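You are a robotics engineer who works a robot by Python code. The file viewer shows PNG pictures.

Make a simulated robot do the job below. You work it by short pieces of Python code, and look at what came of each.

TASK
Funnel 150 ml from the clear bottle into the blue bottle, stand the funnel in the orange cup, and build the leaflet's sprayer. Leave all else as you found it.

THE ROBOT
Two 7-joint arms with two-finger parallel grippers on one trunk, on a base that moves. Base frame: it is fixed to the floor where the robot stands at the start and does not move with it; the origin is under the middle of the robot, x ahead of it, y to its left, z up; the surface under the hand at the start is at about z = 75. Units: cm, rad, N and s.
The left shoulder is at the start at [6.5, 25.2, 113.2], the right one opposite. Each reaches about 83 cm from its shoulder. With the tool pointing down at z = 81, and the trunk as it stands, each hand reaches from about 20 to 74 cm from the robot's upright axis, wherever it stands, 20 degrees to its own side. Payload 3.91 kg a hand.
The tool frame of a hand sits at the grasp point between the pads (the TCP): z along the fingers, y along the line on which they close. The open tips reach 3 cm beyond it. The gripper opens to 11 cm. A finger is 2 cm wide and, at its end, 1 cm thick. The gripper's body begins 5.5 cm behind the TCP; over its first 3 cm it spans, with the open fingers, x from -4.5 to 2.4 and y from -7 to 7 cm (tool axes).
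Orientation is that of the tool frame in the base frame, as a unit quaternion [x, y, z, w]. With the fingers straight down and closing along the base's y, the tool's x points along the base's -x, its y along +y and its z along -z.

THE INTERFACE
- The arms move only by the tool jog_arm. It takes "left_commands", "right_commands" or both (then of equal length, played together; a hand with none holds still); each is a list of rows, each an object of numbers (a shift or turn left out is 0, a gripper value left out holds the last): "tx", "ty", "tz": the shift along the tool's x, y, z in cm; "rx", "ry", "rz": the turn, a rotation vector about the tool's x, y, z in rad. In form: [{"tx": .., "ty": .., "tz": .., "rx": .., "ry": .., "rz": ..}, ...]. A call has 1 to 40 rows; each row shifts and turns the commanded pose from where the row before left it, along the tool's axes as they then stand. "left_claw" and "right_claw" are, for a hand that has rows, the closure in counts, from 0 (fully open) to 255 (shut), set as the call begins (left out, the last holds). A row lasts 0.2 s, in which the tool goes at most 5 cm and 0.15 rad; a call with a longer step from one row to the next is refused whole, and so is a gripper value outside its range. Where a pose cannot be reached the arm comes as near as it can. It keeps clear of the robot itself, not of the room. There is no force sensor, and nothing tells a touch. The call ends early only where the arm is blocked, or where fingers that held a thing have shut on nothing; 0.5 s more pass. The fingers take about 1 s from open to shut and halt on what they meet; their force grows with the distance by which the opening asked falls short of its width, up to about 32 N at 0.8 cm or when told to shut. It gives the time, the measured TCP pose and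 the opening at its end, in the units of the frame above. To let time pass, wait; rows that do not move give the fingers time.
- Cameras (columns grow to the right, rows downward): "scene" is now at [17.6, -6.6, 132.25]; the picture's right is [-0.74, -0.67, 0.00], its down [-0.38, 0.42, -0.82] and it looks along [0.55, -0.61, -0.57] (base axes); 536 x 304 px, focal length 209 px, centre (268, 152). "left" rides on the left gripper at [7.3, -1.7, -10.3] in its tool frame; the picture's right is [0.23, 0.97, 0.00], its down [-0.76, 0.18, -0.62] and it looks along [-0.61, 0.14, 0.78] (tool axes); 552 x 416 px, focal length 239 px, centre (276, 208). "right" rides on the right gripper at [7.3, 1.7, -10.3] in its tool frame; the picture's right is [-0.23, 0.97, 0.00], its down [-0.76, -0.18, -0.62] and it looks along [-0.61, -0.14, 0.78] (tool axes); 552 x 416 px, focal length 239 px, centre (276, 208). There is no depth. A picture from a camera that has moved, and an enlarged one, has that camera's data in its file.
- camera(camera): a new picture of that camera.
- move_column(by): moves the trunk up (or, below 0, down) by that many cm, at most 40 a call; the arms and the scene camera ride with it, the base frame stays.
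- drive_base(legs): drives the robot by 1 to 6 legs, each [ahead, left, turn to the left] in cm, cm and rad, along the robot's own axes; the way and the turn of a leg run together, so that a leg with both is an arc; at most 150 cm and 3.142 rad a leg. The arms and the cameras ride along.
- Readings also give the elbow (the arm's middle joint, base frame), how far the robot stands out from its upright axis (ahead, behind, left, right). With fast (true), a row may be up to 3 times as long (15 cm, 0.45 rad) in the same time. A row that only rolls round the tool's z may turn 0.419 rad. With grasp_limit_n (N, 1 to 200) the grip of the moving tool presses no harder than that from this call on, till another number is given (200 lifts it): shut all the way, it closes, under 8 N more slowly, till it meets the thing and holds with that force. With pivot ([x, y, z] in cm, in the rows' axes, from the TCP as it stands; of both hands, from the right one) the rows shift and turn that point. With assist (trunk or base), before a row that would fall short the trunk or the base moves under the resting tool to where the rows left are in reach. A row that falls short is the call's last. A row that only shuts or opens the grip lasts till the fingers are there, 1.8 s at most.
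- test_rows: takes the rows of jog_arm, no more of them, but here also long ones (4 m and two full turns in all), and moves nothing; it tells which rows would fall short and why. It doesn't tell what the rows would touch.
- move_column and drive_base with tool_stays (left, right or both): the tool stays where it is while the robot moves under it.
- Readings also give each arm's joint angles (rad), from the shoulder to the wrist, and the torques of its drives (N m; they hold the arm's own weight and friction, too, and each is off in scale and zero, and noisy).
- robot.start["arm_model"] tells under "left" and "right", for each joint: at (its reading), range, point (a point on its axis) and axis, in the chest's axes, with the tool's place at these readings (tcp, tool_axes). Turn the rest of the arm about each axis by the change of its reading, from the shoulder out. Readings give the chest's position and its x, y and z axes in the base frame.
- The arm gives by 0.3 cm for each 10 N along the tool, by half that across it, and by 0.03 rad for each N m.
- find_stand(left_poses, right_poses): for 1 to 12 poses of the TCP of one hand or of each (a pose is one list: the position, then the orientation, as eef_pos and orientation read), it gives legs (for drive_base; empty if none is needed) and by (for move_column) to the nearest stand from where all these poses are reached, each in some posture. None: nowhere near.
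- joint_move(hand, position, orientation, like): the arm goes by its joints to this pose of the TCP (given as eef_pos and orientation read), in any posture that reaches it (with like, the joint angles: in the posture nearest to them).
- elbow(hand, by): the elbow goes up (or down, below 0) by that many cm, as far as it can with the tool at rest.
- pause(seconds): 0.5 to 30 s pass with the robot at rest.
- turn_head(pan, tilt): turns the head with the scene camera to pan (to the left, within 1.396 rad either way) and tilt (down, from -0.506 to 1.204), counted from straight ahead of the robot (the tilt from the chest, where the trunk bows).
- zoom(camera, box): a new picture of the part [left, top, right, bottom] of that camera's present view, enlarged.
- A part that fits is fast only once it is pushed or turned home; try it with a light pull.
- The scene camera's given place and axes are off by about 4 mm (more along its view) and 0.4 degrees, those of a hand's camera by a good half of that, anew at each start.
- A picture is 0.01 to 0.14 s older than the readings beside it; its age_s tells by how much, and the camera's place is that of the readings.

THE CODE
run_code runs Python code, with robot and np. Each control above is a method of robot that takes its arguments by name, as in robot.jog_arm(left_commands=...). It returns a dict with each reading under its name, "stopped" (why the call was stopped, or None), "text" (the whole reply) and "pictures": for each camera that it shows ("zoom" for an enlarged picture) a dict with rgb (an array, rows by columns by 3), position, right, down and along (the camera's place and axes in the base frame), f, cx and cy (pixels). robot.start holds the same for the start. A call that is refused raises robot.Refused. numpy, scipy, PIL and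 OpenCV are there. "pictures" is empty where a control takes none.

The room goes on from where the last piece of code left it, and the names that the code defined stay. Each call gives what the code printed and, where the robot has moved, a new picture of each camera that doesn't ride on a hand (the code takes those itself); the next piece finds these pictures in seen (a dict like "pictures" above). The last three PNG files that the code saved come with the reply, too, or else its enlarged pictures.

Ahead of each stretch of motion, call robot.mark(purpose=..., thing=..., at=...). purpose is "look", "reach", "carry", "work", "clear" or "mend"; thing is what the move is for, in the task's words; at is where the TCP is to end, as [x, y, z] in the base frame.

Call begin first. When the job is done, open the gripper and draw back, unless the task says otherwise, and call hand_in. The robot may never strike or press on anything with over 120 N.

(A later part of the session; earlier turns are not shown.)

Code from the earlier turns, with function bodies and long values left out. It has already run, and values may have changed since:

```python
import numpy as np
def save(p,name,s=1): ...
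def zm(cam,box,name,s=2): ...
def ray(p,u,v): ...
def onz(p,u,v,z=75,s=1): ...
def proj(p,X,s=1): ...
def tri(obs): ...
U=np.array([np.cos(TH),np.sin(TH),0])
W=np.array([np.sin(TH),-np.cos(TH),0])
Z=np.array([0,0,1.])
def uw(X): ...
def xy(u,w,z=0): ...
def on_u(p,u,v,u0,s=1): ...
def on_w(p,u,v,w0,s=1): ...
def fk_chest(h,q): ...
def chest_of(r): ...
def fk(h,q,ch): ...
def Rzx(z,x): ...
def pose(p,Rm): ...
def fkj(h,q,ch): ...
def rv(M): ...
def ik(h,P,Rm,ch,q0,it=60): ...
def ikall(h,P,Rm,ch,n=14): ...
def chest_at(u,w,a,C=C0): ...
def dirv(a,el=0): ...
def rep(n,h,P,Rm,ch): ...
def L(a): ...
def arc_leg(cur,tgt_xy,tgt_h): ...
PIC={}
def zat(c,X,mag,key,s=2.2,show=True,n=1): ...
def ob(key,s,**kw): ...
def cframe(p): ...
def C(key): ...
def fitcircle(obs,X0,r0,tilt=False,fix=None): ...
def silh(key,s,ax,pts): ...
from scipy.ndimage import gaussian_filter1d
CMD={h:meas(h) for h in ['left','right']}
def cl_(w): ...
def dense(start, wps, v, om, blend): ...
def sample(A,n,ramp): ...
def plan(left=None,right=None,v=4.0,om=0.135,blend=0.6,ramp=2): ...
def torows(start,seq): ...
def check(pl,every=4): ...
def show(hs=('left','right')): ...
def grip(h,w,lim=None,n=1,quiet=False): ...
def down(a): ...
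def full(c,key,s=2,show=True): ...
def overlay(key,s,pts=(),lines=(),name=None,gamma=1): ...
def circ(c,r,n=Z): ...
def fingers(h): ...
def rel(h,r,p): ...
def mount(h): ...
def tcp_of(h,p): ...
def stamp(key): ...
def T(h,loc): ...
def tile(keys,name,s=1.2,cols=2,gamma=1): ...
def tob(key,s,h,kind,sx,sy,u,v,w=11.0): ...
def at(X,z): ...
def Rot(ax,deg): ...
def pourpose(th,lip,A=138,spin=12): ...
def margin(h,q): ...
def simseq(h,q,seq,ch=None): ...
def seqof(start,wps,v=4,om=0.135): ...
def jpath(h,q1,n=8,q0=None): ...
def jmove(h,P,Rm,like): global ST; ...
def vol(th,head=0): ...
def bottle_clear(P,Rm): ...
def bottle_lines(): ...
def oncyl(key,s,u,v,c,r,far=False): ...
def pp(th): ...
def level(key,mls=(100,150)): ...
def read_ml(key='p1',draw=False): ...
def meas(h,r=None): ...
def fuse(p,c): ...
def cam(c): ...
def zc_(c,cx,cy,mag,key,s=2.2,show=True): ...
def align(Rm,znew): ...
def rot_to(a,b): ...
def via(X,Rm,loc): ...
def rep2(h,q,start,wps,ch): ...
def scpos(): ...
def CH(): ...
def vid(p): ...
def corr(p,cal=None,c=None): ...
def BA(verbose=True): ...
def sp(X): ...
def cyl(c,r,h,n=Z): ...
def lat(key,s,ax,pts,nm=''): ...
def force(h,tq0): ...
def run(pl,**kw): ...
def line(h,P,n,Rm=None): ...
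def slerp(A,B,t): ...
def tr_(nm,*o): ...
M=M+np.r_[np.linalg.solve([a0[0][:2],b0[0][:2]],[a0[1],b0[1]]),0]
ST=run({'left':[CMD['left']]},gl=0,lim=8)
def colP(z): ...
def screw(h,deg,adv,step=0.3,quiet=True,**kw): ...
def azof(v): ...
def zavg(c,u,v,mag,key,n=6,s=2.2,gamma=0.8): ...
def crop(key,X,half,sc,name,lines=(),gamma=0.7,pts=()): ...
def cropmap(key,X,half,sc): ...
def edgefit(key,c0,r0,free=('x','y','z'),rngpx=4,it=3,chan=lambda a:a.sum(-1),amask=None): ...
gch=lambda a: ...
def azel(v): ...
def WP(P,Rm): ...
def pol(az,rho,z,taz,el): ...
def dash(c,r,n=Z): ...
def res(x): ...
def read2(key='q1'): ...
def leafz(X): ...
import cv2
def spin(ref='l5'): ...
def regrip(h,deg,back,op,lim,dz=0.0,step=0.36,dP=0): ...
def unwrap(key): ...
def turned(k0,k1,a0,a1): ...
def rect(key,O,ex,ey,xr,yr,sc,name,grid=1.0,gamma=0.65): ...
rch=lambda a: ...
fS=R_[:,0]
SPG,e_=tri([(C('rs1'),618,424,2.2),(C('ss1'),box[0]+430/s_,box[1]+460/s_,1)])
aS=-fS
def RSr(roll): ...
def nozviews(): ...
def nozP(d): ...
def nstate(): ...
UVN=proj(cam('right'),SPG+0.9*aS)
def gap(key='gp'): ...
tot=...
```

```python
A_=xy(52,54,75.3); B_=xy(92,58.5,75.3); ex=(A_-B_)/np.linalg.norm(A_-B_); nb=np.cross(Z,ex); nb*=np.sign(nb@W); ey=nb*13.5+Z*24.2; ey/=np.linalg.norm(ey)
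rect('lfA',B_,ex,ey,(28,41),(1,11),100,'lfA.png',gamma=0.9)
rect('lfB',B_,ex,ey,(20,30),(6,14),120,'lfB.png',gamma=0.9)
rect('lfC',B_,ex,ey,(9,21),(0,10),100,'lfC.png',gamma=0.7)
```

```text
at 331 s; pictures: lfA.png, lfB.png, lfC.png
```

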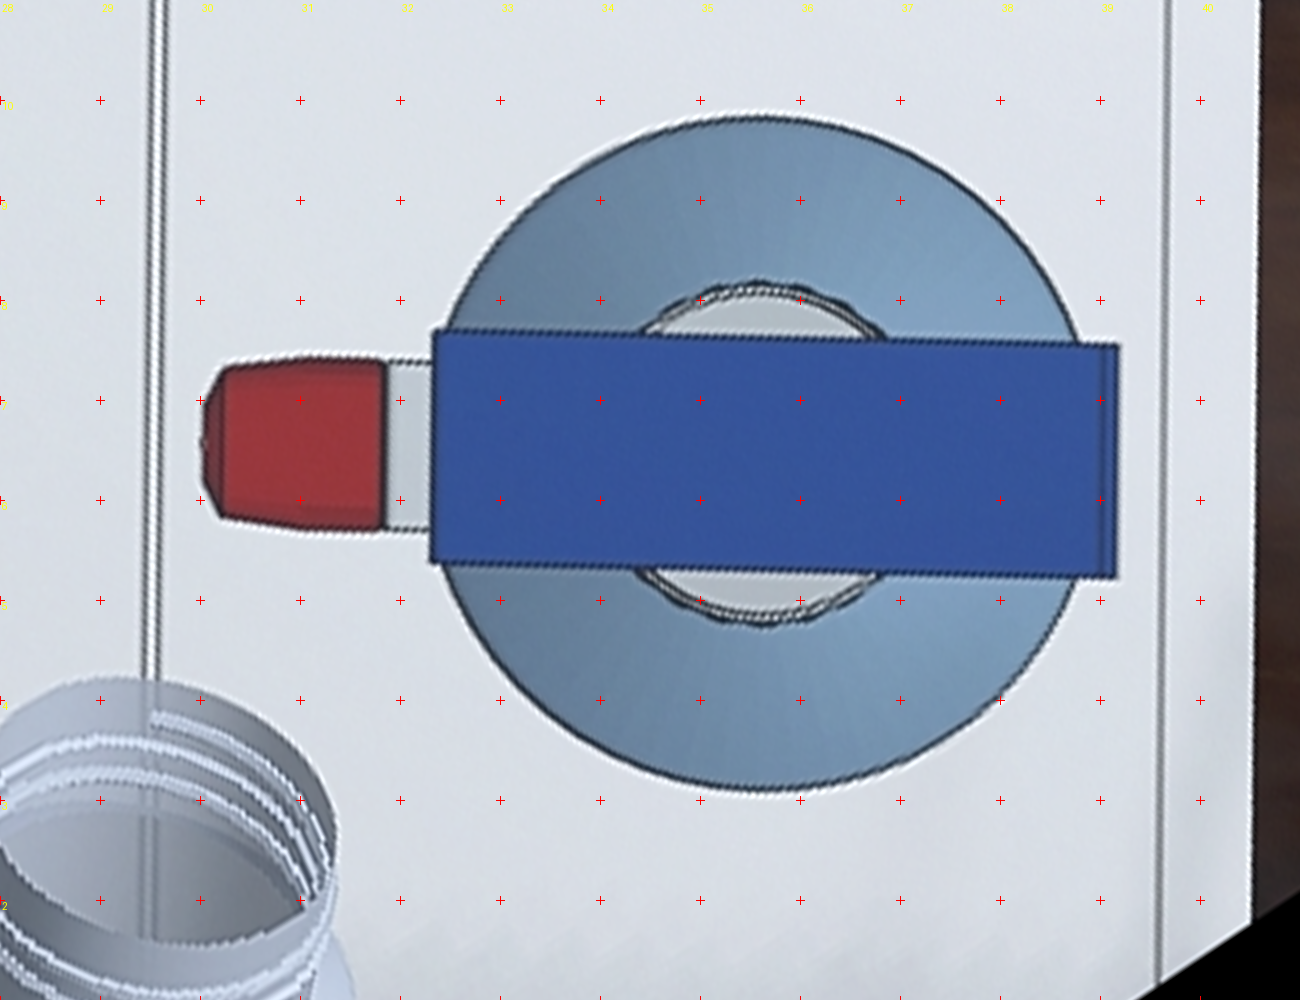

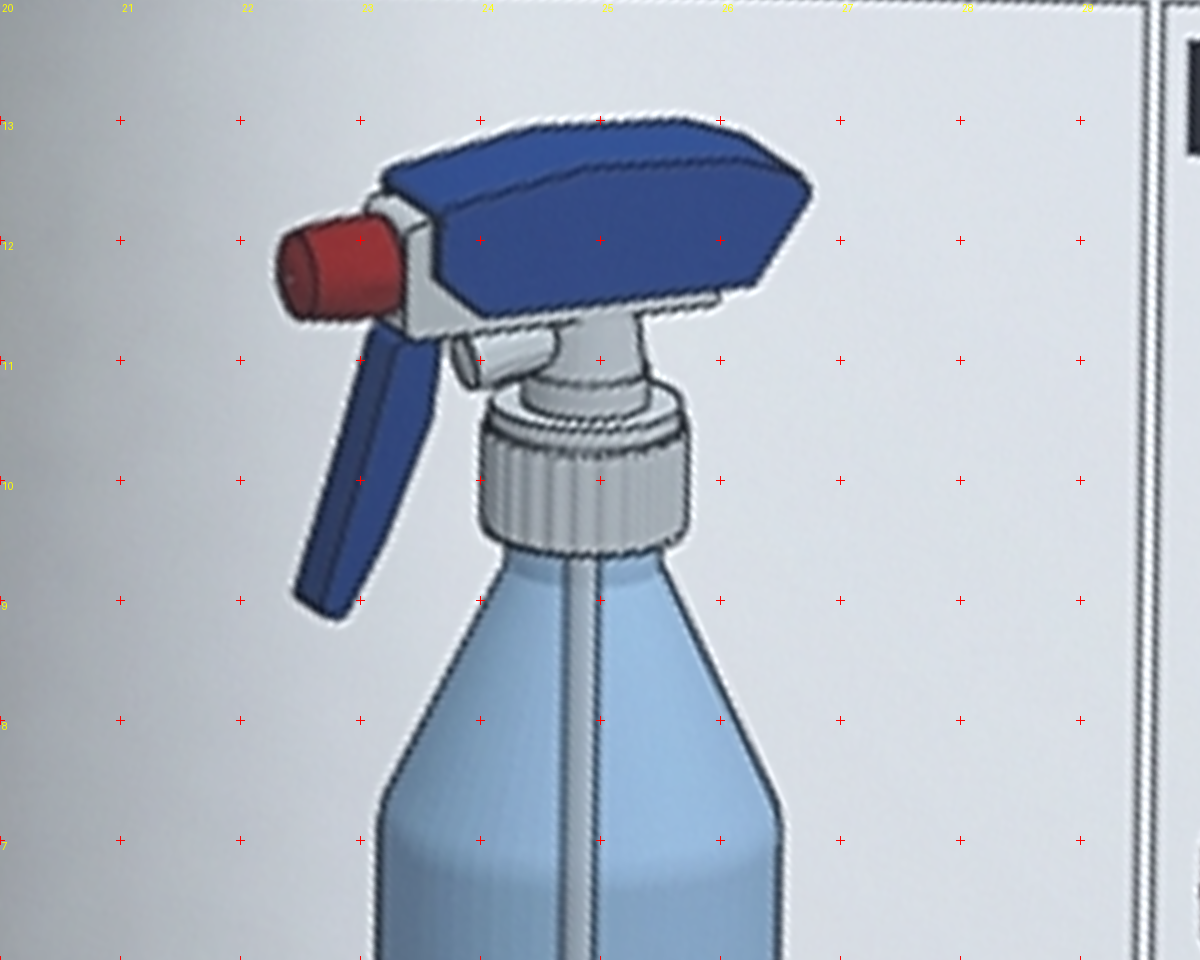

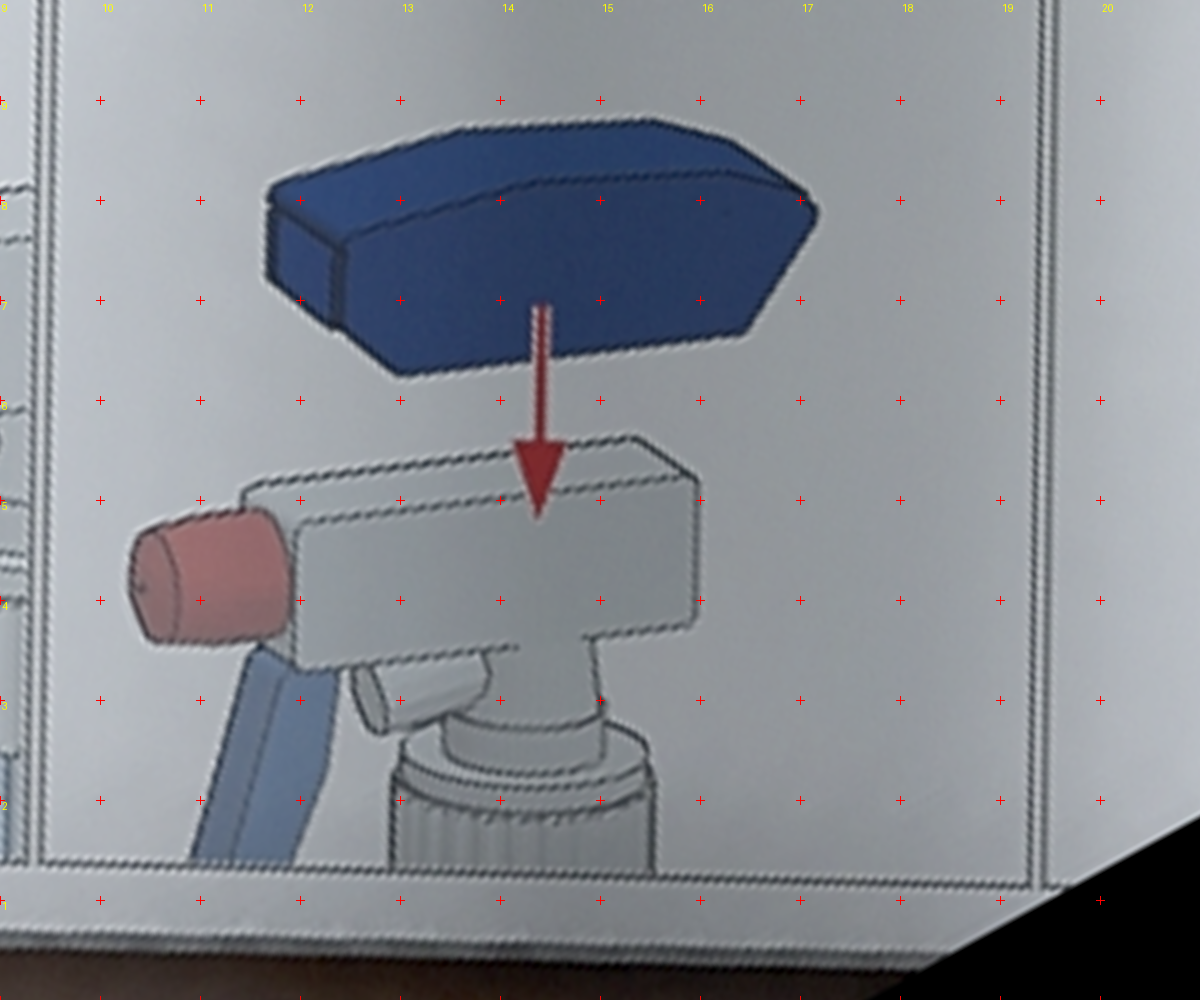

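```python
a_=tri([(C('sn1'),820,659,2.5),(C('ln0'),629,73,2)]); b_=tri([(C('sn1'),1020,349,2.5),(C('ln0'),407,104,2)]); print(uw(a_[0]),a_[1],uw(b_[0]),b_[1])
def onzk(key,s,u,v,z): o,d=ray(C(key),u/s,v/s); return o+d*(z-o[2])/d[2]
print(uw(onzk('sn1',2.5,941,717,a_[0][2])),uw(onzk('sn1',2.5,1133,401,b_[0][2])))
def RSh(az): return Rzx(dirv(az,-70),Z+dirv(az))
locT=np.array([0,0,2.9]); GSH=xy(101.2,32.97,76.75)
ch=CH(); qL=np.array(ST['left_joint angles'])
wl=[('back',WP(CMD['left'][0]-3.5*aS,CMD['left'][1])),('mid',WP(xy(100,32,92),slerp(CMD['left'][1],RSh(0),0.5))),('over',via(GSH+5*Z,RSh(0),locT)),('pick',via(GSH,RSh(0),locT)),('up',via(GSH+23*Z,RSh(0),locT)),('overM',via(at(M,102.5),RSh(-3),locT)),('on',via(at(M,98.0),RSh(-3),locT))]
rep2('left',qL,CMD['left'],wl,ch)
```

```text
[102.31  29.48  78.08] [0.0, 0.0] [102.3   36.6   77.98] [0.01, 0.01]
[99.86 29.53 78.08] [99.85 36.58 77.98]
left start [ 2.23  0.03 -2.25  1.99 -0.38 -1.25 -1.2 ]
   back [ 2.25  0.08 -2.28  2.12 -0.41 -1.34 -1.23] el [118.   6. 119.] wr [96. 14. 98.] elu 118.0 m 0.29
   mid [ 2.4   0.14 -2.29  2.1   0.26 -0.88 -1.27] el [118.   3. 124.] wr [ 99.  16. 103.] elu 119.0 m 0.28
   over [ 2.56 -0.23 -2.57  1.72  1.72 -0.29 -2.08] el [108.   9. 127.] wr [101.  25. 102.] elu 118.0 m 0.0
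   pick [ 2.4  -0.21 -2.57  1.66  1.45 -0.34 -1.9 ] el [110.  10. 123.] wr [101.  25.  97.] elu 110.0 m 0.0
   up [ 2.76  0.08 -2.18  1.76  2.03 -0.75 -2.45] el [113.   1. 134.] wr [101.  25. 120.] elu 113.0 m 0.02
   overM [ 2.6  -0.24 -2.04  1.18  2.16 -0.99 -2.67] el [106.   9. 129.] wr [ 95.  37. 123.] elu 112.0 m 0.16
   on [ 2.54 -0.26 -2.1   1.21  2.12 -0.9  -2.63] el [106.  10. 127.] wr [ 95.  37. 119.] elu 106.0 m 0.14
at 331 s; pictures: none, as the robot has not moved
```

```python
GSH=xy(101.08,32.97,76.75); Pov,Rov=via(GSH+6*Z,RSh(0),locT)
sols=[x for x in ikall('left',Pov,Rov,ch,40) if x[0][5]<0]
for q,pts,m in sorted(sols,key=lambda x:x[1][3][2]): print('  ',q,uw(pts[3]).round(),round(m,2))
qov=min(sols,key=lambda x:abs(x[1][3][2]-100))[0]
Pbk=CMD['left'][0]-3.2*aS
o,ok=simseq('left',qL,line('left',Pbk,4)); jpath('left',qov,8,q0=o[-1][0])
rep2('left',qov,(Pov,Rov),wl[3:],ch)
```

```text
[ 0.87 -0.37 -0.46  1.73 -0.07 -1.9   2.93] [95.  0. 87.] 0.03
   [ 0.85 -0.39 -0.44  1.73 -0.11 -1.9   2.89] [94.  0. 87.] 0.01
   [ 1.05 -0.09 -0.72  1.73  0.32 -1.86 -2.99] [105.  -1.  87.] 0.01
   [ 1.06 -0.09 -0.73  1.73  0.33 -1.86 -2.98] [105.  -1.  87.] 0.02
   [ 1.12 -0.03 -0.81  1.73  0.42 -1.82 -2.89] [107.  -1.  88.] 0.11
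   [ 1.17  0.02 -0.86  1.73  0.49 -1.79 -2.83] [109.  -1.  89.] 0.17
   [ 1.26  0.09 -0.98  1.73  0.61 -1.73 -2.72] [112.  -1.  91.] 0.28
   [ 1.37  0.15 -1.11  1.73  0.73 -1.64 -2.61] [115.  -0.  94.] 0.37
   [ 1.43  0.18 -1.18  1.73  0.79 -1.59 -2.56] [116.  -0.  95.] 0.41
   [ 1.47  0.19 -1.23  1.73  0.82 -1.56 -2.53] [117.  -0.  97.] 0.45
   [ 1.47  0.19 -1.23  1.73  0.83 -1.56 -2.53] [117.  -0.  97.] 0.45
   [ 1.55  0.22 -1.32  1.73  0.89 -1.49 -2.47] [118.   0.  99.] 0.51
   [ 2.03  0.21 -1.86  1.73  1.21 -1.06 -2.21] [120.   3. 112.] 0.61
   [ 2.3   0.07 -2.19  1.73  1.4  -0.74 -2.1 ] [117.   5. 121.] 0.38
   [ 2.57 -0.2  -2.53  1.73  1.72 -0.33 -2.1 ] [109.   8. 128.] 0.04
  tcp [95. 33. 99.] cam [ 93.  23. 105.] wr [96. 14. 98.] el [117.   6. 119.] z [-0.1  1.   0. ]
  tcp [96. 35. 98.] cam [ 92.  25. 105.] wr [94. 16. 99.] el [118.   6. 116.] z [ 0.1  1.  -0.1]
  tcp [97. 36. 97.] cam [ 93.  28. 105.] wr [ 93.  18. 100.] el [118.   5. 113.] z [ 0.2  1.  -0.2]
  tcp [99. 36. 95.] cam [ 94.  30. 105.] wr [ 93.  19. 101.] el [119.   5. 111.] z [ 0.3  0.9 -0.3]
  tcp [100.  36.  93.] cam [ 95.  32. 104.] wr [ 93.  21. 102.] el [119.   4. 108.] z [ 0.3  0.8 -0.5]
  tcp [101.  36.  91.] cam [ 96.  34. 103.] wr [ 94.  22. 103.] el [119.   4. 106.] z [ 0.3  0.7 -0.6]
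  tcp [101.  35.  89.] cam [ 98.  35. 101.] wr [ 96.  24. 103.] el [119.   3. 103.] z [ 0.3  0.6 -0.8]
  tcp [101.  33.  87.] cam [100.  35.  99.] wr [ 98.  25. 104.] el [118.   2. 101.] z [ 0.2  0.5 -0.9]
  tcp [101.  32.  85.] cam [101.  35.  98.] wr [101.  25. 103.] el [118.   0.  99.] z [-0.   0.3 -0.9]
left start [ 1.55  0.22 -1.32  1.73  0.89 -1.49 -2.47]
   pick [ 1.47  0.22 -1.38  1.66  0.81 -1.38 -2.5 ] el [117.  -1.  96.] wr [101.  25.  97.] elu 118.0 m 0.5
   up [ 1.81  0.16 -1.11  1.76  1.15 -1.77 -2.43] el [119.   4. 107.] wr [101.  25. 120.] elu 119.0 m 0.24
   overM [ 1.96 -0.23 -1.14  1.18  1.12 -1.65 -2.62] el [109.  12. 112.] wr [ 95.  37. 123.] elu 118.0 m 0.17
   on [ 1.88 -0.21 -1.19  1.21  1.08 -1.6  -2.61] el [109.  11. 110.] wr [ 95.  37. 119.] elu 109.0 m 0.18
at 331 s; pictures: none, as the robot has not moved
```

```python
robot.mark(purpose='clear',thing='red nozzle',at=L(Pbk))
P0,R0_=CMD['left']
r=run({'left':[(P0+0.15*aS,R0_),(P0,R0_),(P0-0.8*aS,R0_),(P0-2.2*aS,R0_),(P0-3.2*aS,R0_)]},gl=4.8,lim=200)
r=robot.elbow(hand='left',by=-17); ST=r; print(r['stopped'],r['time_s']); show()
zat('scene',at(M,97),4,'s15',2.5,n=2); print('edge',gap()); save(PIC['gp'],'gp4.png',2)
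Pov,Rov=via(GSH+4*Z,RSh(0),locT)
pL=plan(left=[(xy(102,30.5,94),slerp(CMD['left'][1],Rov,0.5)),(Pov,Rov)])['left']
P0,R0_=CMD['right']
pr=[(P0+0.2*Z,R0_)]*2+plan(right=[(P0+5*Z,R0_,2.0),(xy(90,45,109),down(200)),(xy(77,46,108),down(265))],v=3.5)['right']
n=max(len(pL),len(pr)); pl={'left':pL+[pL[-1]]*(n-len(pL)),'right':pr+[pr[-1]]*(n-len(pr))}; check(pl)
```

```text
t 331.9 chest [ 75.53  -3.72 114.62]
left tcp [94.73 33.49 98.48] err [ 0.03  0.03 -0.09] rot [-0.13 -0.15 -0.12] grip 4.78 el [118.   6. 118.] q [ 2.23  0.08 -2.27  2.11 -0.41 -1.33 -1.23] tq [14.92, 0.99, 7.18, -0.01, -1.05, -1.02, -0.09]
None 333.4
left tcp [94.67 33.47 98.47] err [-0.03  0.01 -0.11] rot [ 0.14 -0.09  0.01] grip 4.78 el [122.  -2. 102.] q [ 1.69  0.34 -1.76  2.11 -0.49 -1.05 -1.85] tq [14.58, -1.51, 8.31, 3.25, -1.13, -0.36, 0.01]
right tcp [ 94.08  44.21 100.73] err [-0.11 -0.07  0.07] rot [-0.1  -0.05  0.02] grip 1.68 el [ 64.  47. 117.] q [ 2.13  0.63 -1.52  1.67  1.66 -1.67  1.81] tq [15.34, 0.42, 6.77, -0.53, 0.1, 0.07, 0.11]
edge 236.18
left 18 rows
   3 tcp [99.1 31.7 95.8] wr [ 99.  14. 103.] el [124.  -3. 106.] [ 1.82  0.43 -1.74  2.18  0.04 -1.08 -1.93]
   7 tcp [101.6  31.1  89.8] wr [101.  19. 104.] el [124.  -1. 110.] [ 1.94  0.37 -1.78  2.02  0.7  -1.07 -2.05]
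   11 tcp [101.1  32.   83.5] wr [101.  25. 101.] el [120.   3. 109.] [ 1.92  0.21 -1.81  1.71  1.13 -1.1  -2.24]
   15 tcp [101.1  32.   83.5] wr [101.  25. 101.] el [120.   3. 109.] [ 1.92  0.21 -1.81  1.71  1.13 -1.1  -2.24]
   17 tcp [101.1  32.   83.5] wr [101.  25. 101.] el [120.   3. 109.] [ 1.92  0.21 -1.81  1.71  1.13 -1.1  -2.24]
right 18 rows
   3 tcp [ 94.2  44.3 102.6] wr [ 94.  44. 122.] el [ 64.  47. 117.] [ 2.16  0.63 -1.51  1.65  1.68 -1.7   1.81]
   7 tcp [ 90.7  44.9 108.3] wr [ 91.  45. 127.] el [ 61.  47. 120.] [ 2.24  0.71 -1.44  1.69  1.76 -1.81  1.46]
   11 tcp [ 84.7  45.4 108.6] wr [ 85.  45. 128.] el [ 55.  47. 119.] [ 2.22  0.88 -1.39  1.85  1.78 -1.85  0.92]
   15 tcp [ 78.5  45.9 108.1] wr [ 79.  46. 127.] el [ 49.  46. 117.] [ 2.19  1.06 -1.34  1.98  1.8  -1.87  0.34]
   17 tcp [ 77.  46. 108.] wr [ 77.  46. 127.] el [ 48.  46. 117.] [ 2.18  1.11 -1.33  2.01  1.8  -1.88  0.19]
every row is in reach
at 333 s; pictures: scene, s15.png, gp4.png
```

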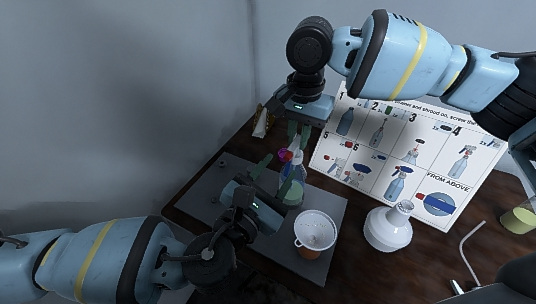

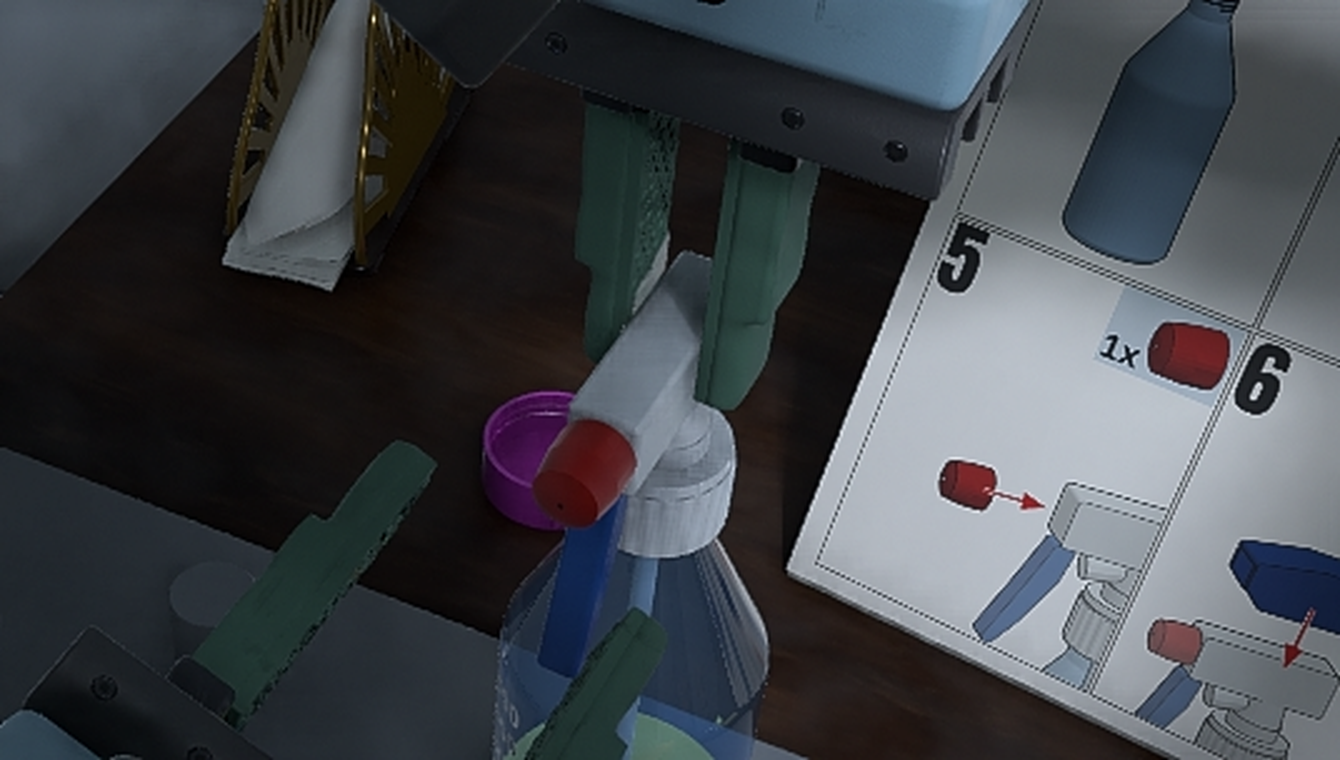

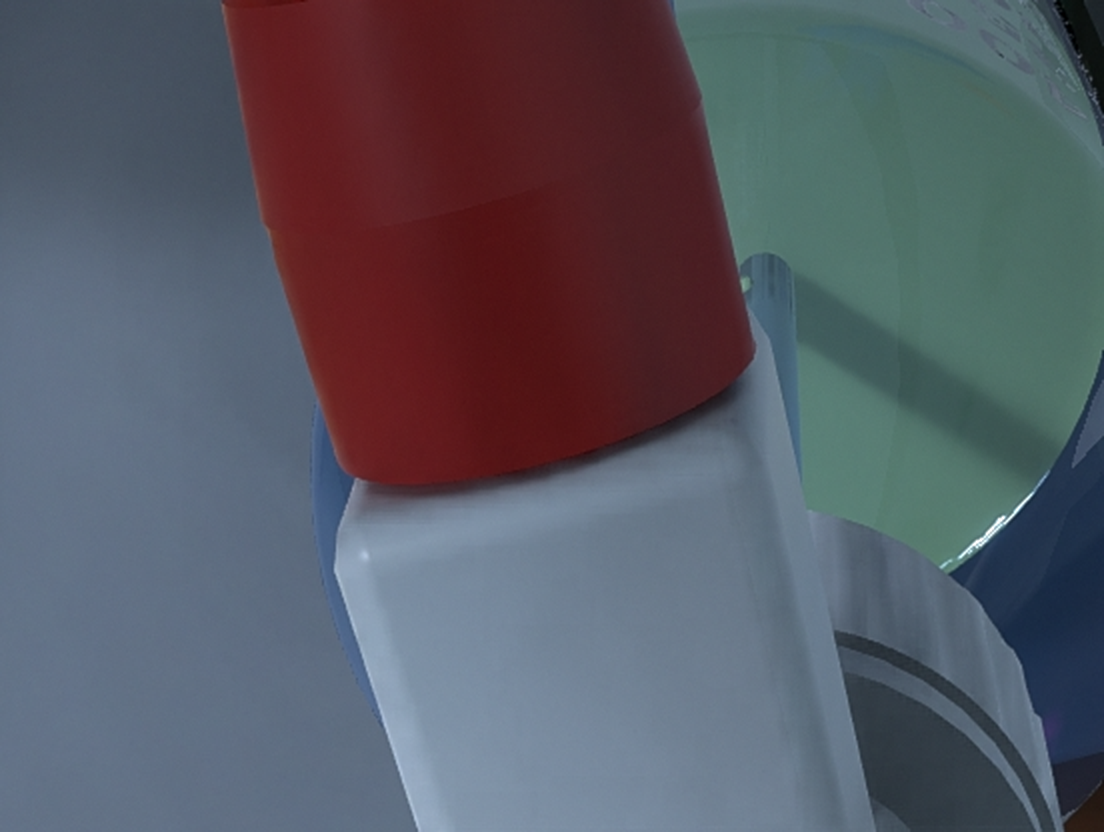

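```python
SPR=[at(M,98.6)+fS*t for t in np.linspace(-1.3,5.1,9)]+[at(M,97.5-5*t)+fS*(3.5+1.6*t) for t in np.linspace(0,1,6)]
def hclear(P_,R_,op,ycam=-1.7):
    boxes=[((-1.1,1.1),(op/2,op/2+1.6),(-5.5,3)),((-1.1,1.1),(-op/2-1.6,-op/2),(-5.5,3)),((-4.5,2.4),(-7,7),(-12,-5.5)),((4.5,10.5),(ycam-2.8,ycam+2.8),(-14,-8))]
    out=9e9
    for X in SPR:
        l=R_.T@(X-P_)
        for b in boxes: b=np.array(b); out=min(out,np.linalg.norm(l-np.clip(l,b[:,0],b[:,1]))-1.0)
    return out
qL=np.array(ST['left_joint angles'])
for mid,taz in [(xy(100,33,92.5),14),(xy(100,33.5,92.5),20),(xy(99.5,33,92),10)]:
    pL=plan(left=[(mid,Rzx(dirv(taz,-38),Z)),(Pov,Rov)])['left']; o,ok=simseq('left',qL,pL)
    print(taz,ok,len(pL),max(uw(x[1][3])[0] for x in o).round(1),min(hclear(*x,4.8) for x in pL).round(1),[round(hclear(*x,4.8),1) for x in pL][:8])
```

```text
14 True 13 121.6 1.6 [np.float64(2.6), np.float64(2.3), np.float64(2.4), np.float64(2.3), np.float64(1.8), np.float64(1.6), np.float64(2.1), np.float64(3.3)]
20 True 14 121.6 1.2 [np.float64(2.5), np.float64(2.2), np.float64(2.1), np.float64(2.0), np.float64(1.5), np.float64(1.2), np.float64(1.5), np.float64(2.3)]
10 True 13 121.6 1.6 [np.float64(2.6), np.float64(2.4), np.float64(2.5), np.float64(2.4), np.float64(2.0), np.float64(1.6), np.float64(2.0), np.float64(3.3)]
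at 333 s; pictures: none, as the robot has not moved
```

```python
pL=plan(left=[(xy(100.3,32.7,92),Rzx(dirv(14,-38),Z)),(Pov,Rov)])['left']
o,ok=simseq('left',qL,pL); print(max(uw(x[1][3])[0] for x in o).round(1),min(hclear(*x,4.8) for x in pL).round(1))
n=max(len(pL),len(pr)); pl={'left':pL+[pL[-1]]*(n-len(pL)),'right':pr+[pr[-1]]*(n-len(pr))}
t_=robot.test_rows(**{h+'_commands':torows(CMD[h],pl[h]) for h in pl})['text']; print(t_)
if t_.startswith('every'):
    robot.mark(purpose='reach',thing='blue shroud',at=L(via(GSH,Rov,locT)[0]))
    r=run(pl,gr=4.8,lim=200)
    def shbox(c,f,z0):
        s=np.cross(Z,f); prof=[(3.47,2.08),(0.9,2.55),(-1.9,2.45),(-3.65,1.98)]
        return [[at(c,z0+h)+f*x+s*y for x,h in prof] for y in(-1.23,1.23)]+[[at(c,z0+h)+f*x+s*y for y in(-1.23,1.23)] for x,h in (prof[0],prof[-1])]
    zat('left',at(GSH,78),2.2,'lh1',n=3,show=False); overlay('lh1',2.2,lines=shbox(GSH,-W,76),gamma=0.6)
    zat('right',at(M,97),3,'rh3',n=3); zat('scene',at(M,97),5,'s16',2.5,n=3)
```

```text
121.6 1.9
every row is in reach
t 338.1 chest [ 75.43  -3.62 114.64]
left tcp [101.06  31.93  83.43] err [-0.02 -0.04 -0.05] rot [-0.09 -0.16  0.03] grip 4.78 el [120.   1. 104.] q [ 1.74  0.24 -1.59  1.72  1.02 -1.27 -2.34] tq [16.43, -2.41, 8.82, 2.3, -0.41, -0.08, -0.04]
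right tcp [ 76.88  45.86 107.88] err [-0.12 -0.14 -0.12] rot [ 0.18  0.15 -0.05] grip 4.8 el [ 47.  46. 117.] q [ 2.18  1.11 -1.32  2.02  1.8  -1.88  0.19] tq [13.16, -1.73, 7.81, -1.64, 0.21, -0.04, 0.13]
at 338 s; pictures: scene, lh1.png, rh3.png, s16.png
```

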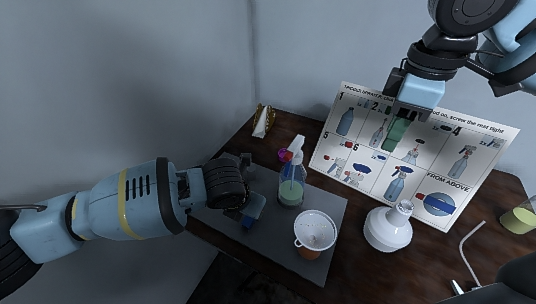

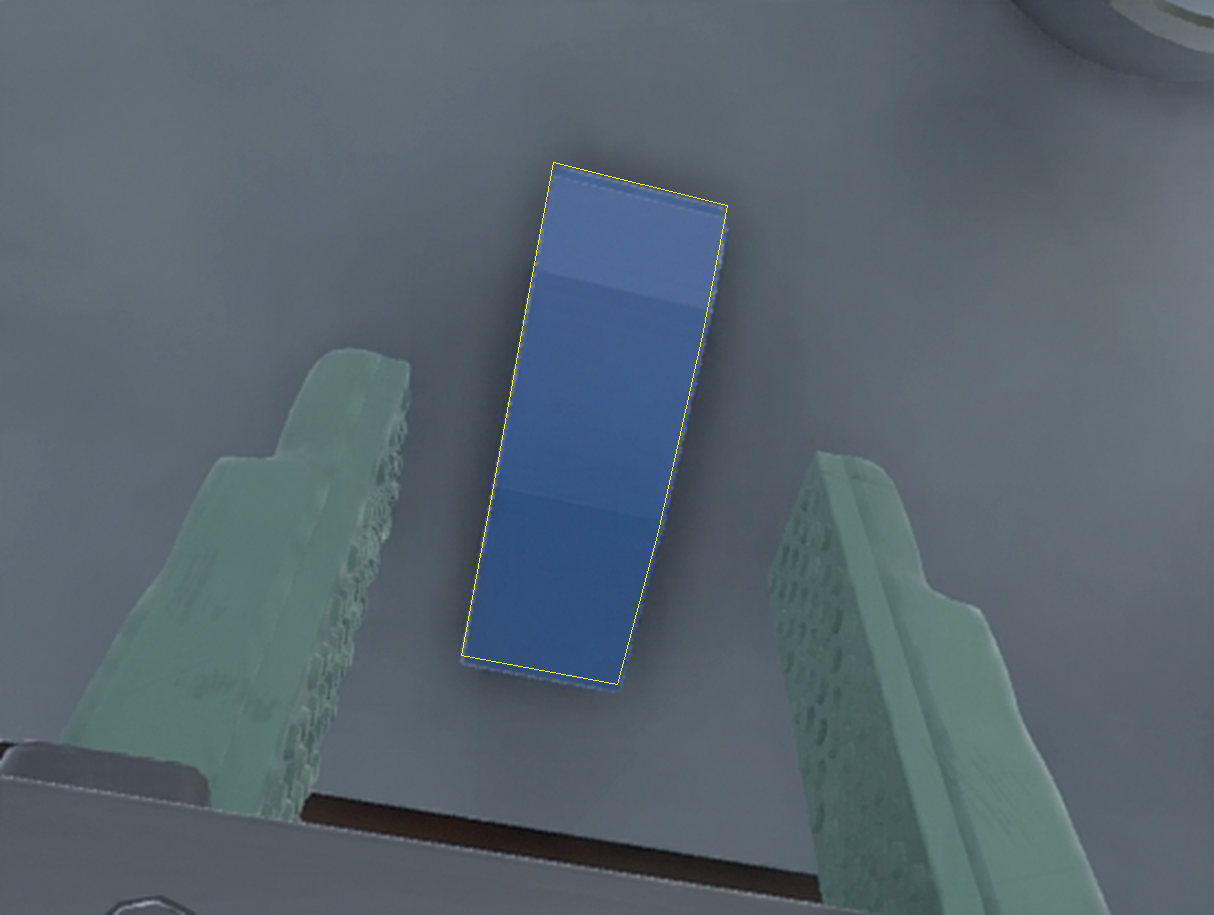

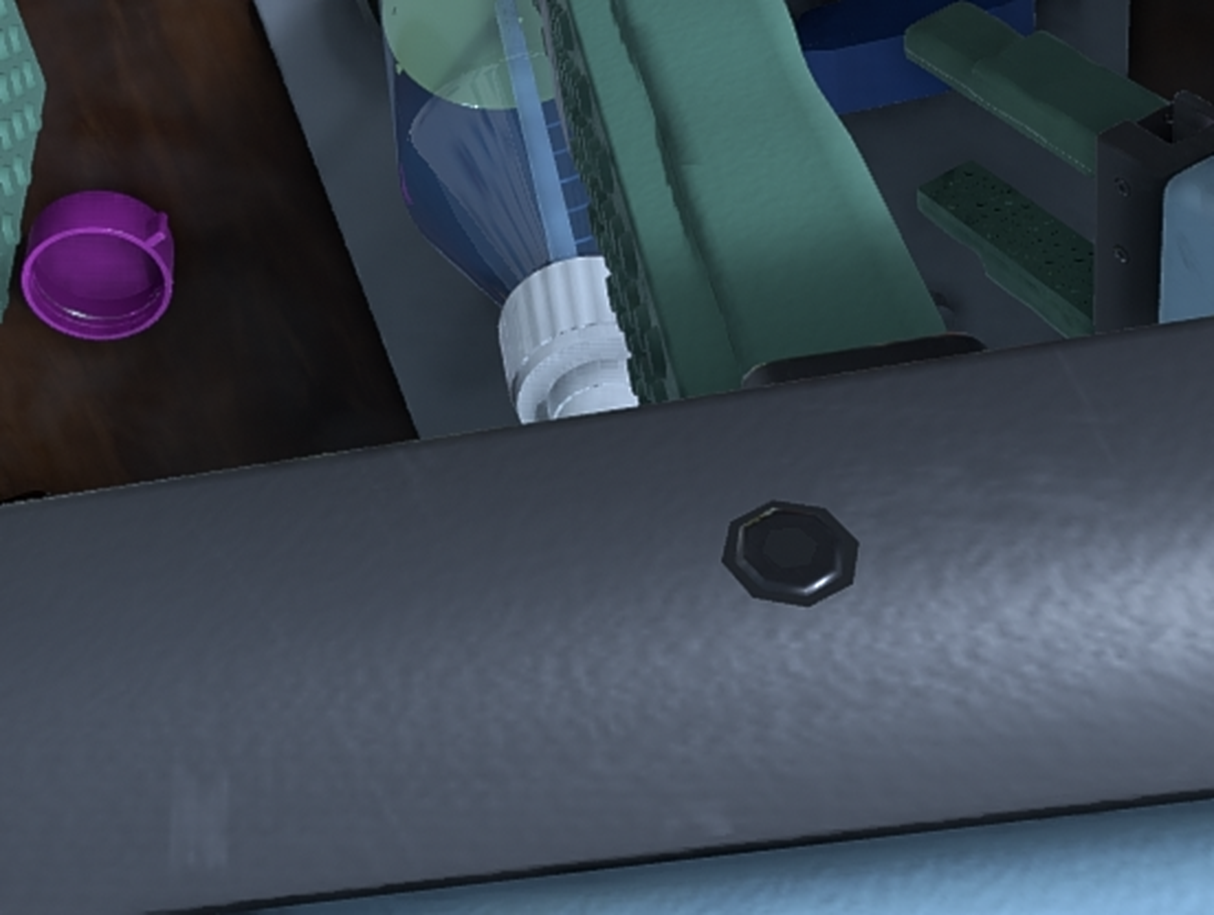

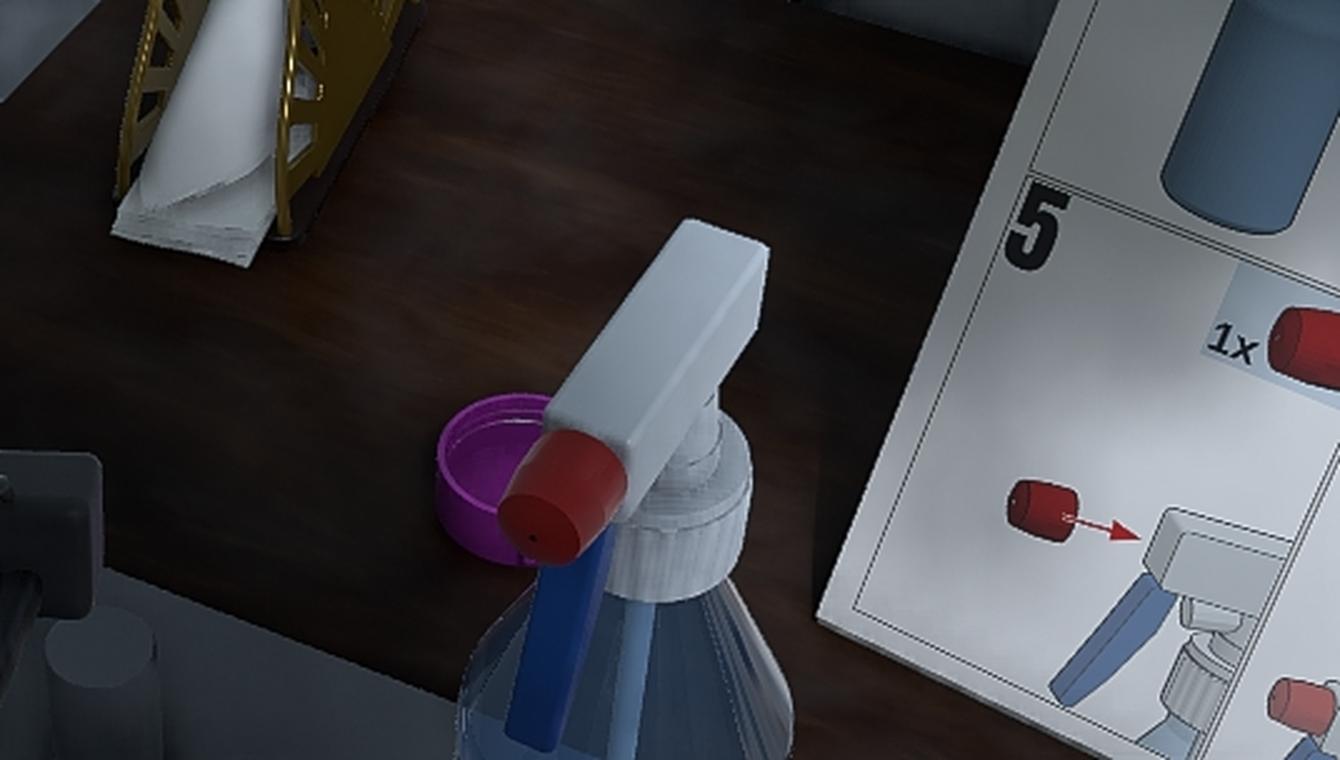

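```python
GSH=xy(101.08,32.91,76.8); PSH=via(GSH+0.04*U,Rov,locT)[0]
RW=Rzx(dirv(92,-68),dirv(272)); PW=xy(75,47,110)
pl=plan(left=[(PSH,Rov,1.2)],right=[(PW,RW)])
t_=robot.test_rows(**{h+'_commands':torows(CMD[h],pl[h]) for h in pl})['text']; print(t_,len(pl['left']))
if t_.startswith('every'):
    r=run(pl,gr=11)
    P_,R_=meas('left'); l_=R_.T@(GSH-P_); print(l_)
    if abs(l_[1])<0.2:
        r=grip('left',0,lim=30); P_,R_=meas('left')
    zat('left',at(GSH,78),2.0,'lh2',n=3,show=False); overlay('lh2',2.2,lines=shbox(GSH,-W,76),gamma=0.6)
    zat('right',at(M,98),6,'rh3',n=3,show=False); zat('scene',at(M,98),6,'s16',2.5,n=3,show=False)
    def hbox(c,f,zt=99.68):
        s=np.cross(Z,f); cs=[(4.0,-.9),(4.0,.9),(-2.2,.9),(-2.2,-.9),(4.0,-.9)]
        return [[at(c,z)+f*x+s*y for x,y in cs] for z in (zt,zt-2.15)]
    overlay('rh3',2.2,lines=hbox(M,dirv(177))); overlay('s16',2.5,lines=hbox(M,dirv(177)))
```

```text
every row is in reach 6
t 339.7 chest [ 75.43  -3.62 114.64]
left tcp [101.03  31.88  79.47] err [-0.09 -0.04 -0.06] rot [-0.06 -0.1   0.04] grip 4.78 el [120.   1. 102.] q [ 1.67  0.23 -1.63  1.66  0.95 -1.21 -2.34] tq [16.11, -2.32, 8.89, 3.07, -0.52, -0.04, 0.02]
right tcp [ 74.95  46.93 109.95] err [-0.05 -0.07 -0.05] rot [ 0.14  0.1  -0.28] grip 10.98 el [ 40.  42. 116.] q [ 2.12  1.37 -1.2   2.1   1.86 -1.56 -0.09] tq [9.37, -0.47, 7.66, -1.41, 0.26, 0.41, 0.08]
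[ 0.06 -0.05  2.86]
t 340.5 chest [ 75.43  -3.62 114.64]
left tcp [101.02  31.88  79.48] err [-0.1  -0.04 -0.05] rot [-0.06 -0.11  0.04] grip 2.42 el [120.   1. 102.] q [ 1.67  0.23 -1.63  1.66  0.95 -1.21 -2.34] tq [16.37, -2.18, 9.13, 2.43, -0.46, -0.02, 0.01]
at 341 s; pictures: scene, lh2.png, rh3.png, s16.png
```

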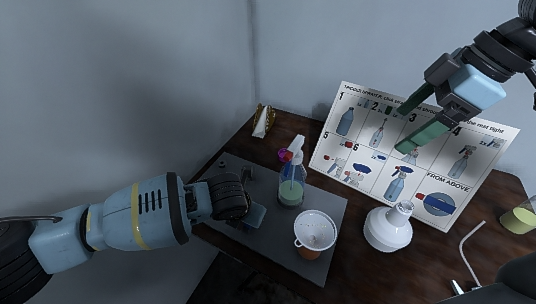

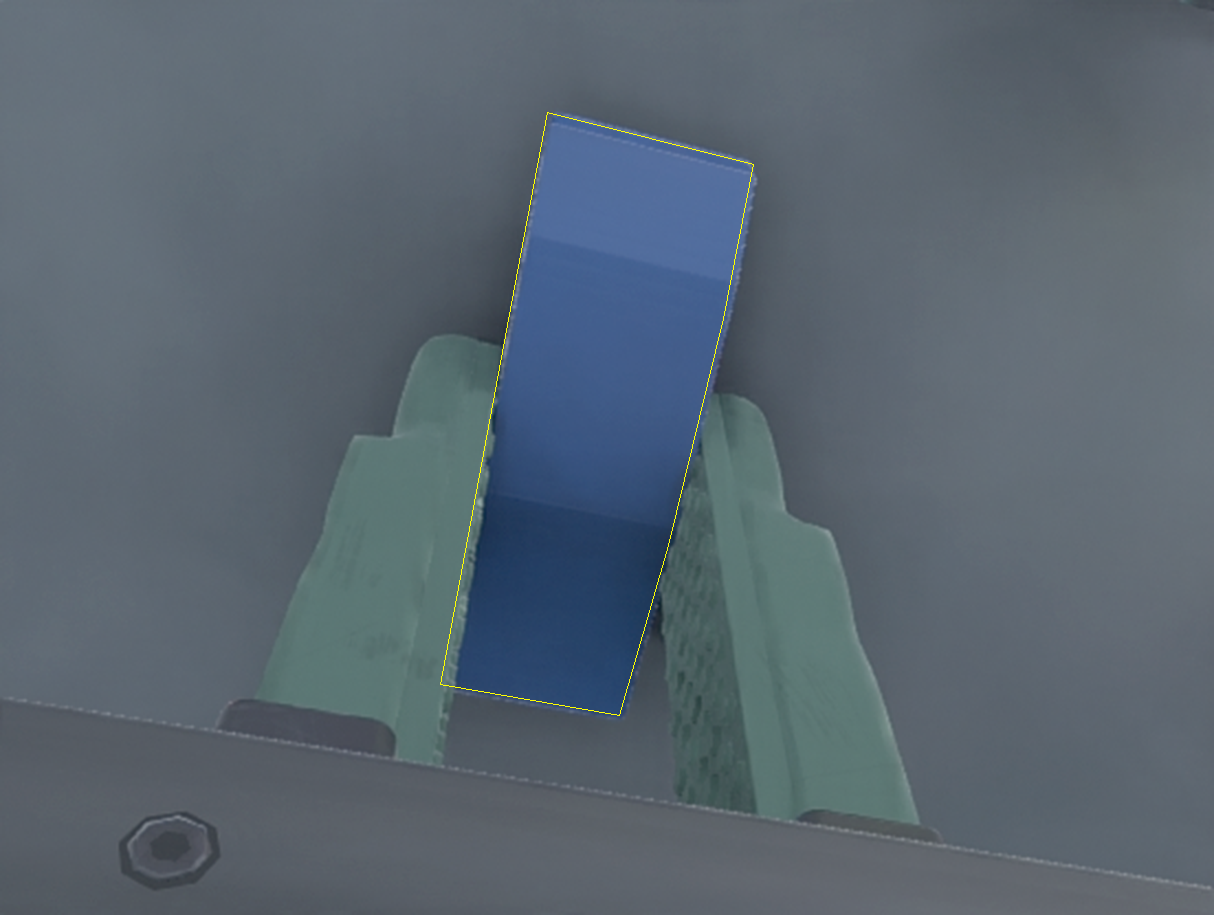

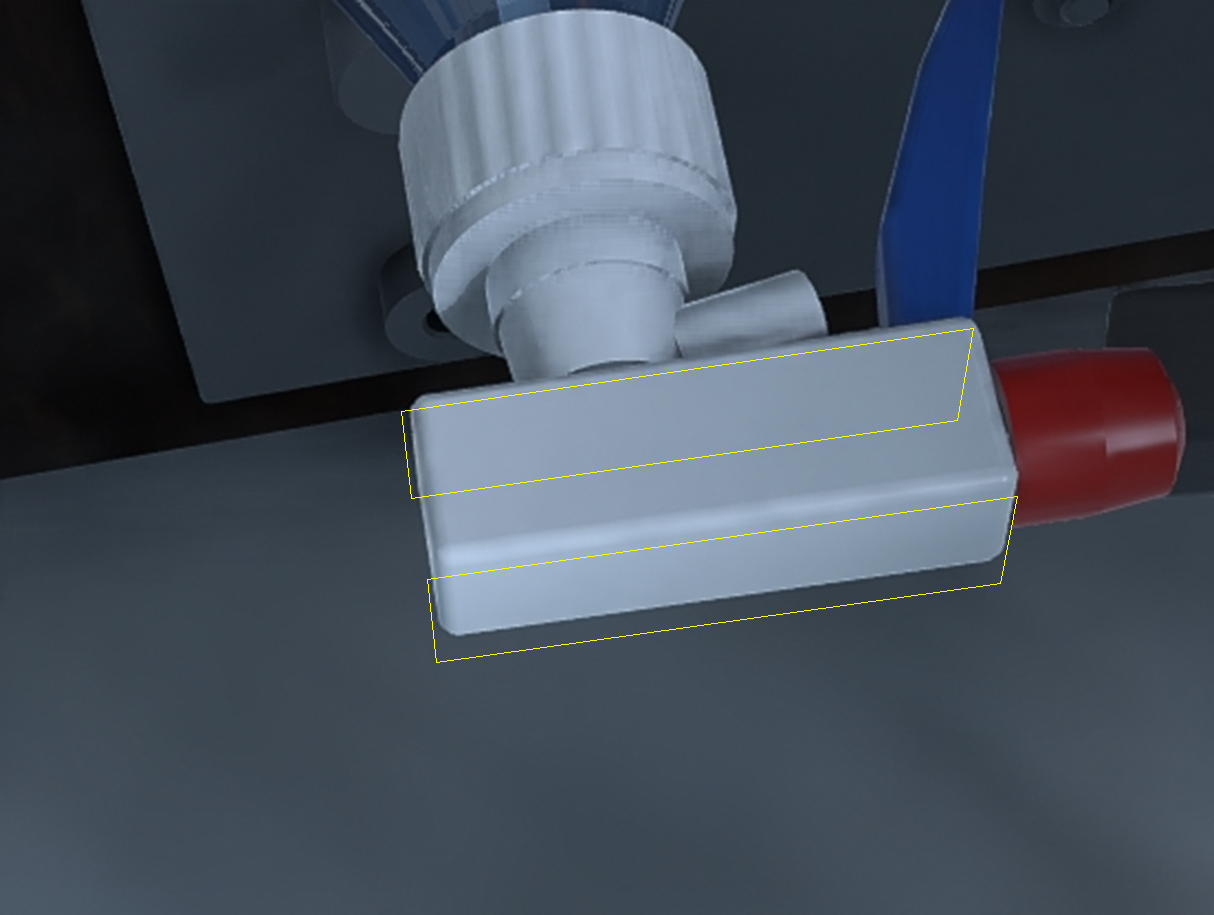

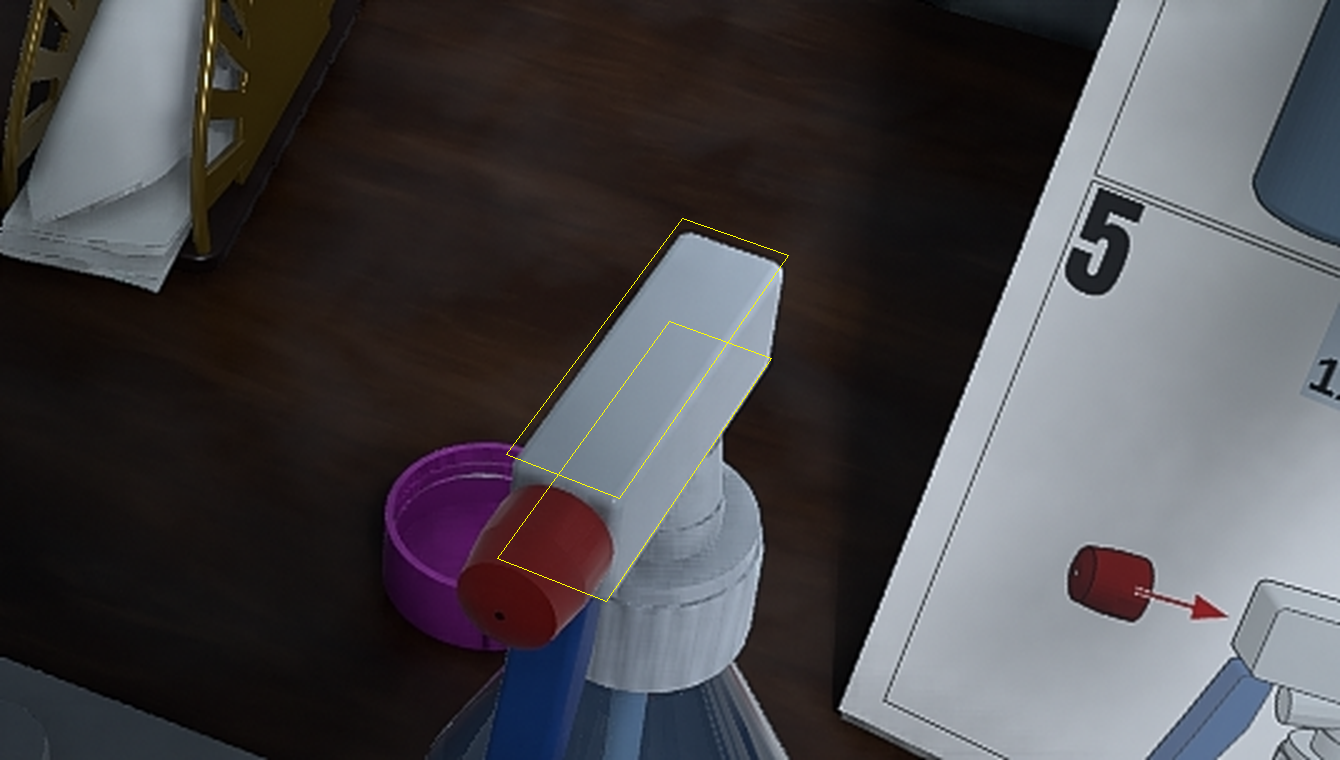

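```python
P_,R_=meas('left'); locSh=R_.T@(at(GSH,76)-P_); locSh[1]=0; print(locSh)
HC=xy(94.12,44.22,0); RPl=RSh(-3)
wl=[(PSH+4*Z+0.3*U,Rov,2.0),via(xy(102.5,34,92),Rov,locSh),via(xy(101.5,39.5,101.5),RPl,locSh),via(at(HC,102.3),RPl,locSh),via(at(HC,100.05),RPl,locSh)+(1.2,)]
pl=plan(left=wl,v=3.5); check(pl,3)
def shclear(P_,R_):
    c=P_+R_@locSh; return min(np.linalg.norm(uw(X-c)-np.clip(uw(X-c),[-1.3,-3.5,0],[1.3,3.8,2.6]))-0.95 for X in SPR)
print([round(hclear(*x,2.4),1) for x in pl['left']]); print([float(round(shclear(*x),1)) for x in pl['left']])
```

```text
[-0.22  0.    3.62]
left 16 rows
   2 tcp [101.4  32.   83.4] wr [101.  25. 101.] el [120.   1. 104.] [ 1.73  0.25 -1.59  1.71  1.02 -1.27 -2.34]
   5 tcp [102.2  32.8  92.6] wr [102.  26. 110.] el [121.   2. 109.] [ 1.87  0.25 -1.48  1.74  1.18 -1.39 -2.37]
   8 tcp [101.9  36.4 101.4] wr [102.  30. 119.] el [119.   5. 114.] [ 2.02  0.15 -1.38  1.57  1.34 -1.48 -2.49]
   11 tcp [ 96.8  41.5 105.5] wr [ 97.  35. 123.] el [113.   9. 116.] [ 2.1  -0.08 -1.35  1.29  1.38 -1.5  -2.56]
   14 tcp [ 94.2  43.2 103.8] wr [ 95.  37. 122.] el [110.  11. 116.] [ 2.09 -0.17 -1.38  1.2   1.35 -1.47 -2.55]
   15 tcp [ 94.2  43.2 103.5] wr [ 95.  37. 121.] el [110.  11. 116.] [ 2.08 -0.17 -1.38  1.2   1.35 -1.47 -2.55]
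every row is in reach
[np.float64(4.7), np.float64(4.7), np.float64(5.0), np.float64(5.2), np.float64(5.6), np.float64(5.1), np.float64(5.3), np.float64(4.8), np.float64(3.7), np.float64(3.7), np.float64(3.0), np.float64(2.7), np.float64(2.7), np.float64(2.1), np.float64(1.3), np.float64(1.1)]
[13.7, 12.5, 10.7, 8.6, 6.7, 5.8, 5.7, 5.5, 5.2, 4.8, 3.8, 2.6, 2.4, 1.6, 0.8, 0.5]
at 341 s; pictures: scene
```

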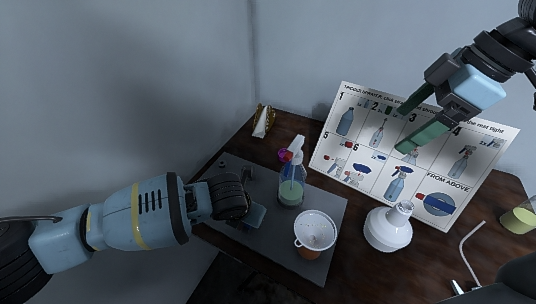

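```python
robot.mark(purpose='carry',thing='blue shroud',at=L(via(at(HC,97.6),RPl,locSh)[0]))
r=run(pl)
def shviews(lines=True):
    c=T('left',locSh); f=-meas('left')[1][:,0]*[1,1,0]; f/=np.linalg.norm(f); print('shroud',uw(c),round(azof(f),1))
    ln=(hbox(HC,dirv(177),99.52)[:1]+shbox(c,f,c[2])) if lines else []
    for cm_,k,s,mg in [('right','rh4',2.2,5),('left','lh4',2.2,1.8),('scene','sh4',2.5,5)]:
        zat(cm_,at(HC-0.8*W,99.5),mg,k,s,n=3,show=False); overlay(k,s,lines=ln,gamma=0.75)
shviews()
```

```text
t 344.1 chest [ 75.43  -3.63 114.68]
left tcp [ 94.1   43.3  103.37] err [-0.08  0.11 -0.15] rot [ 0.19 -0.24  0.25] grip 2.41 el [110.  11. 115.] q [ 2.07 -0.17 -1.36  1.2   1.33 -1.48 -2.55] tq [17.64, 0.32, 8.19, 0.73, -0.47, 0.09, 0.02]
shroud [94.03 44.32 99.89] 177.3
at 344 s; pictures: scene, rh4.png, lh4.png, sh4.png
```

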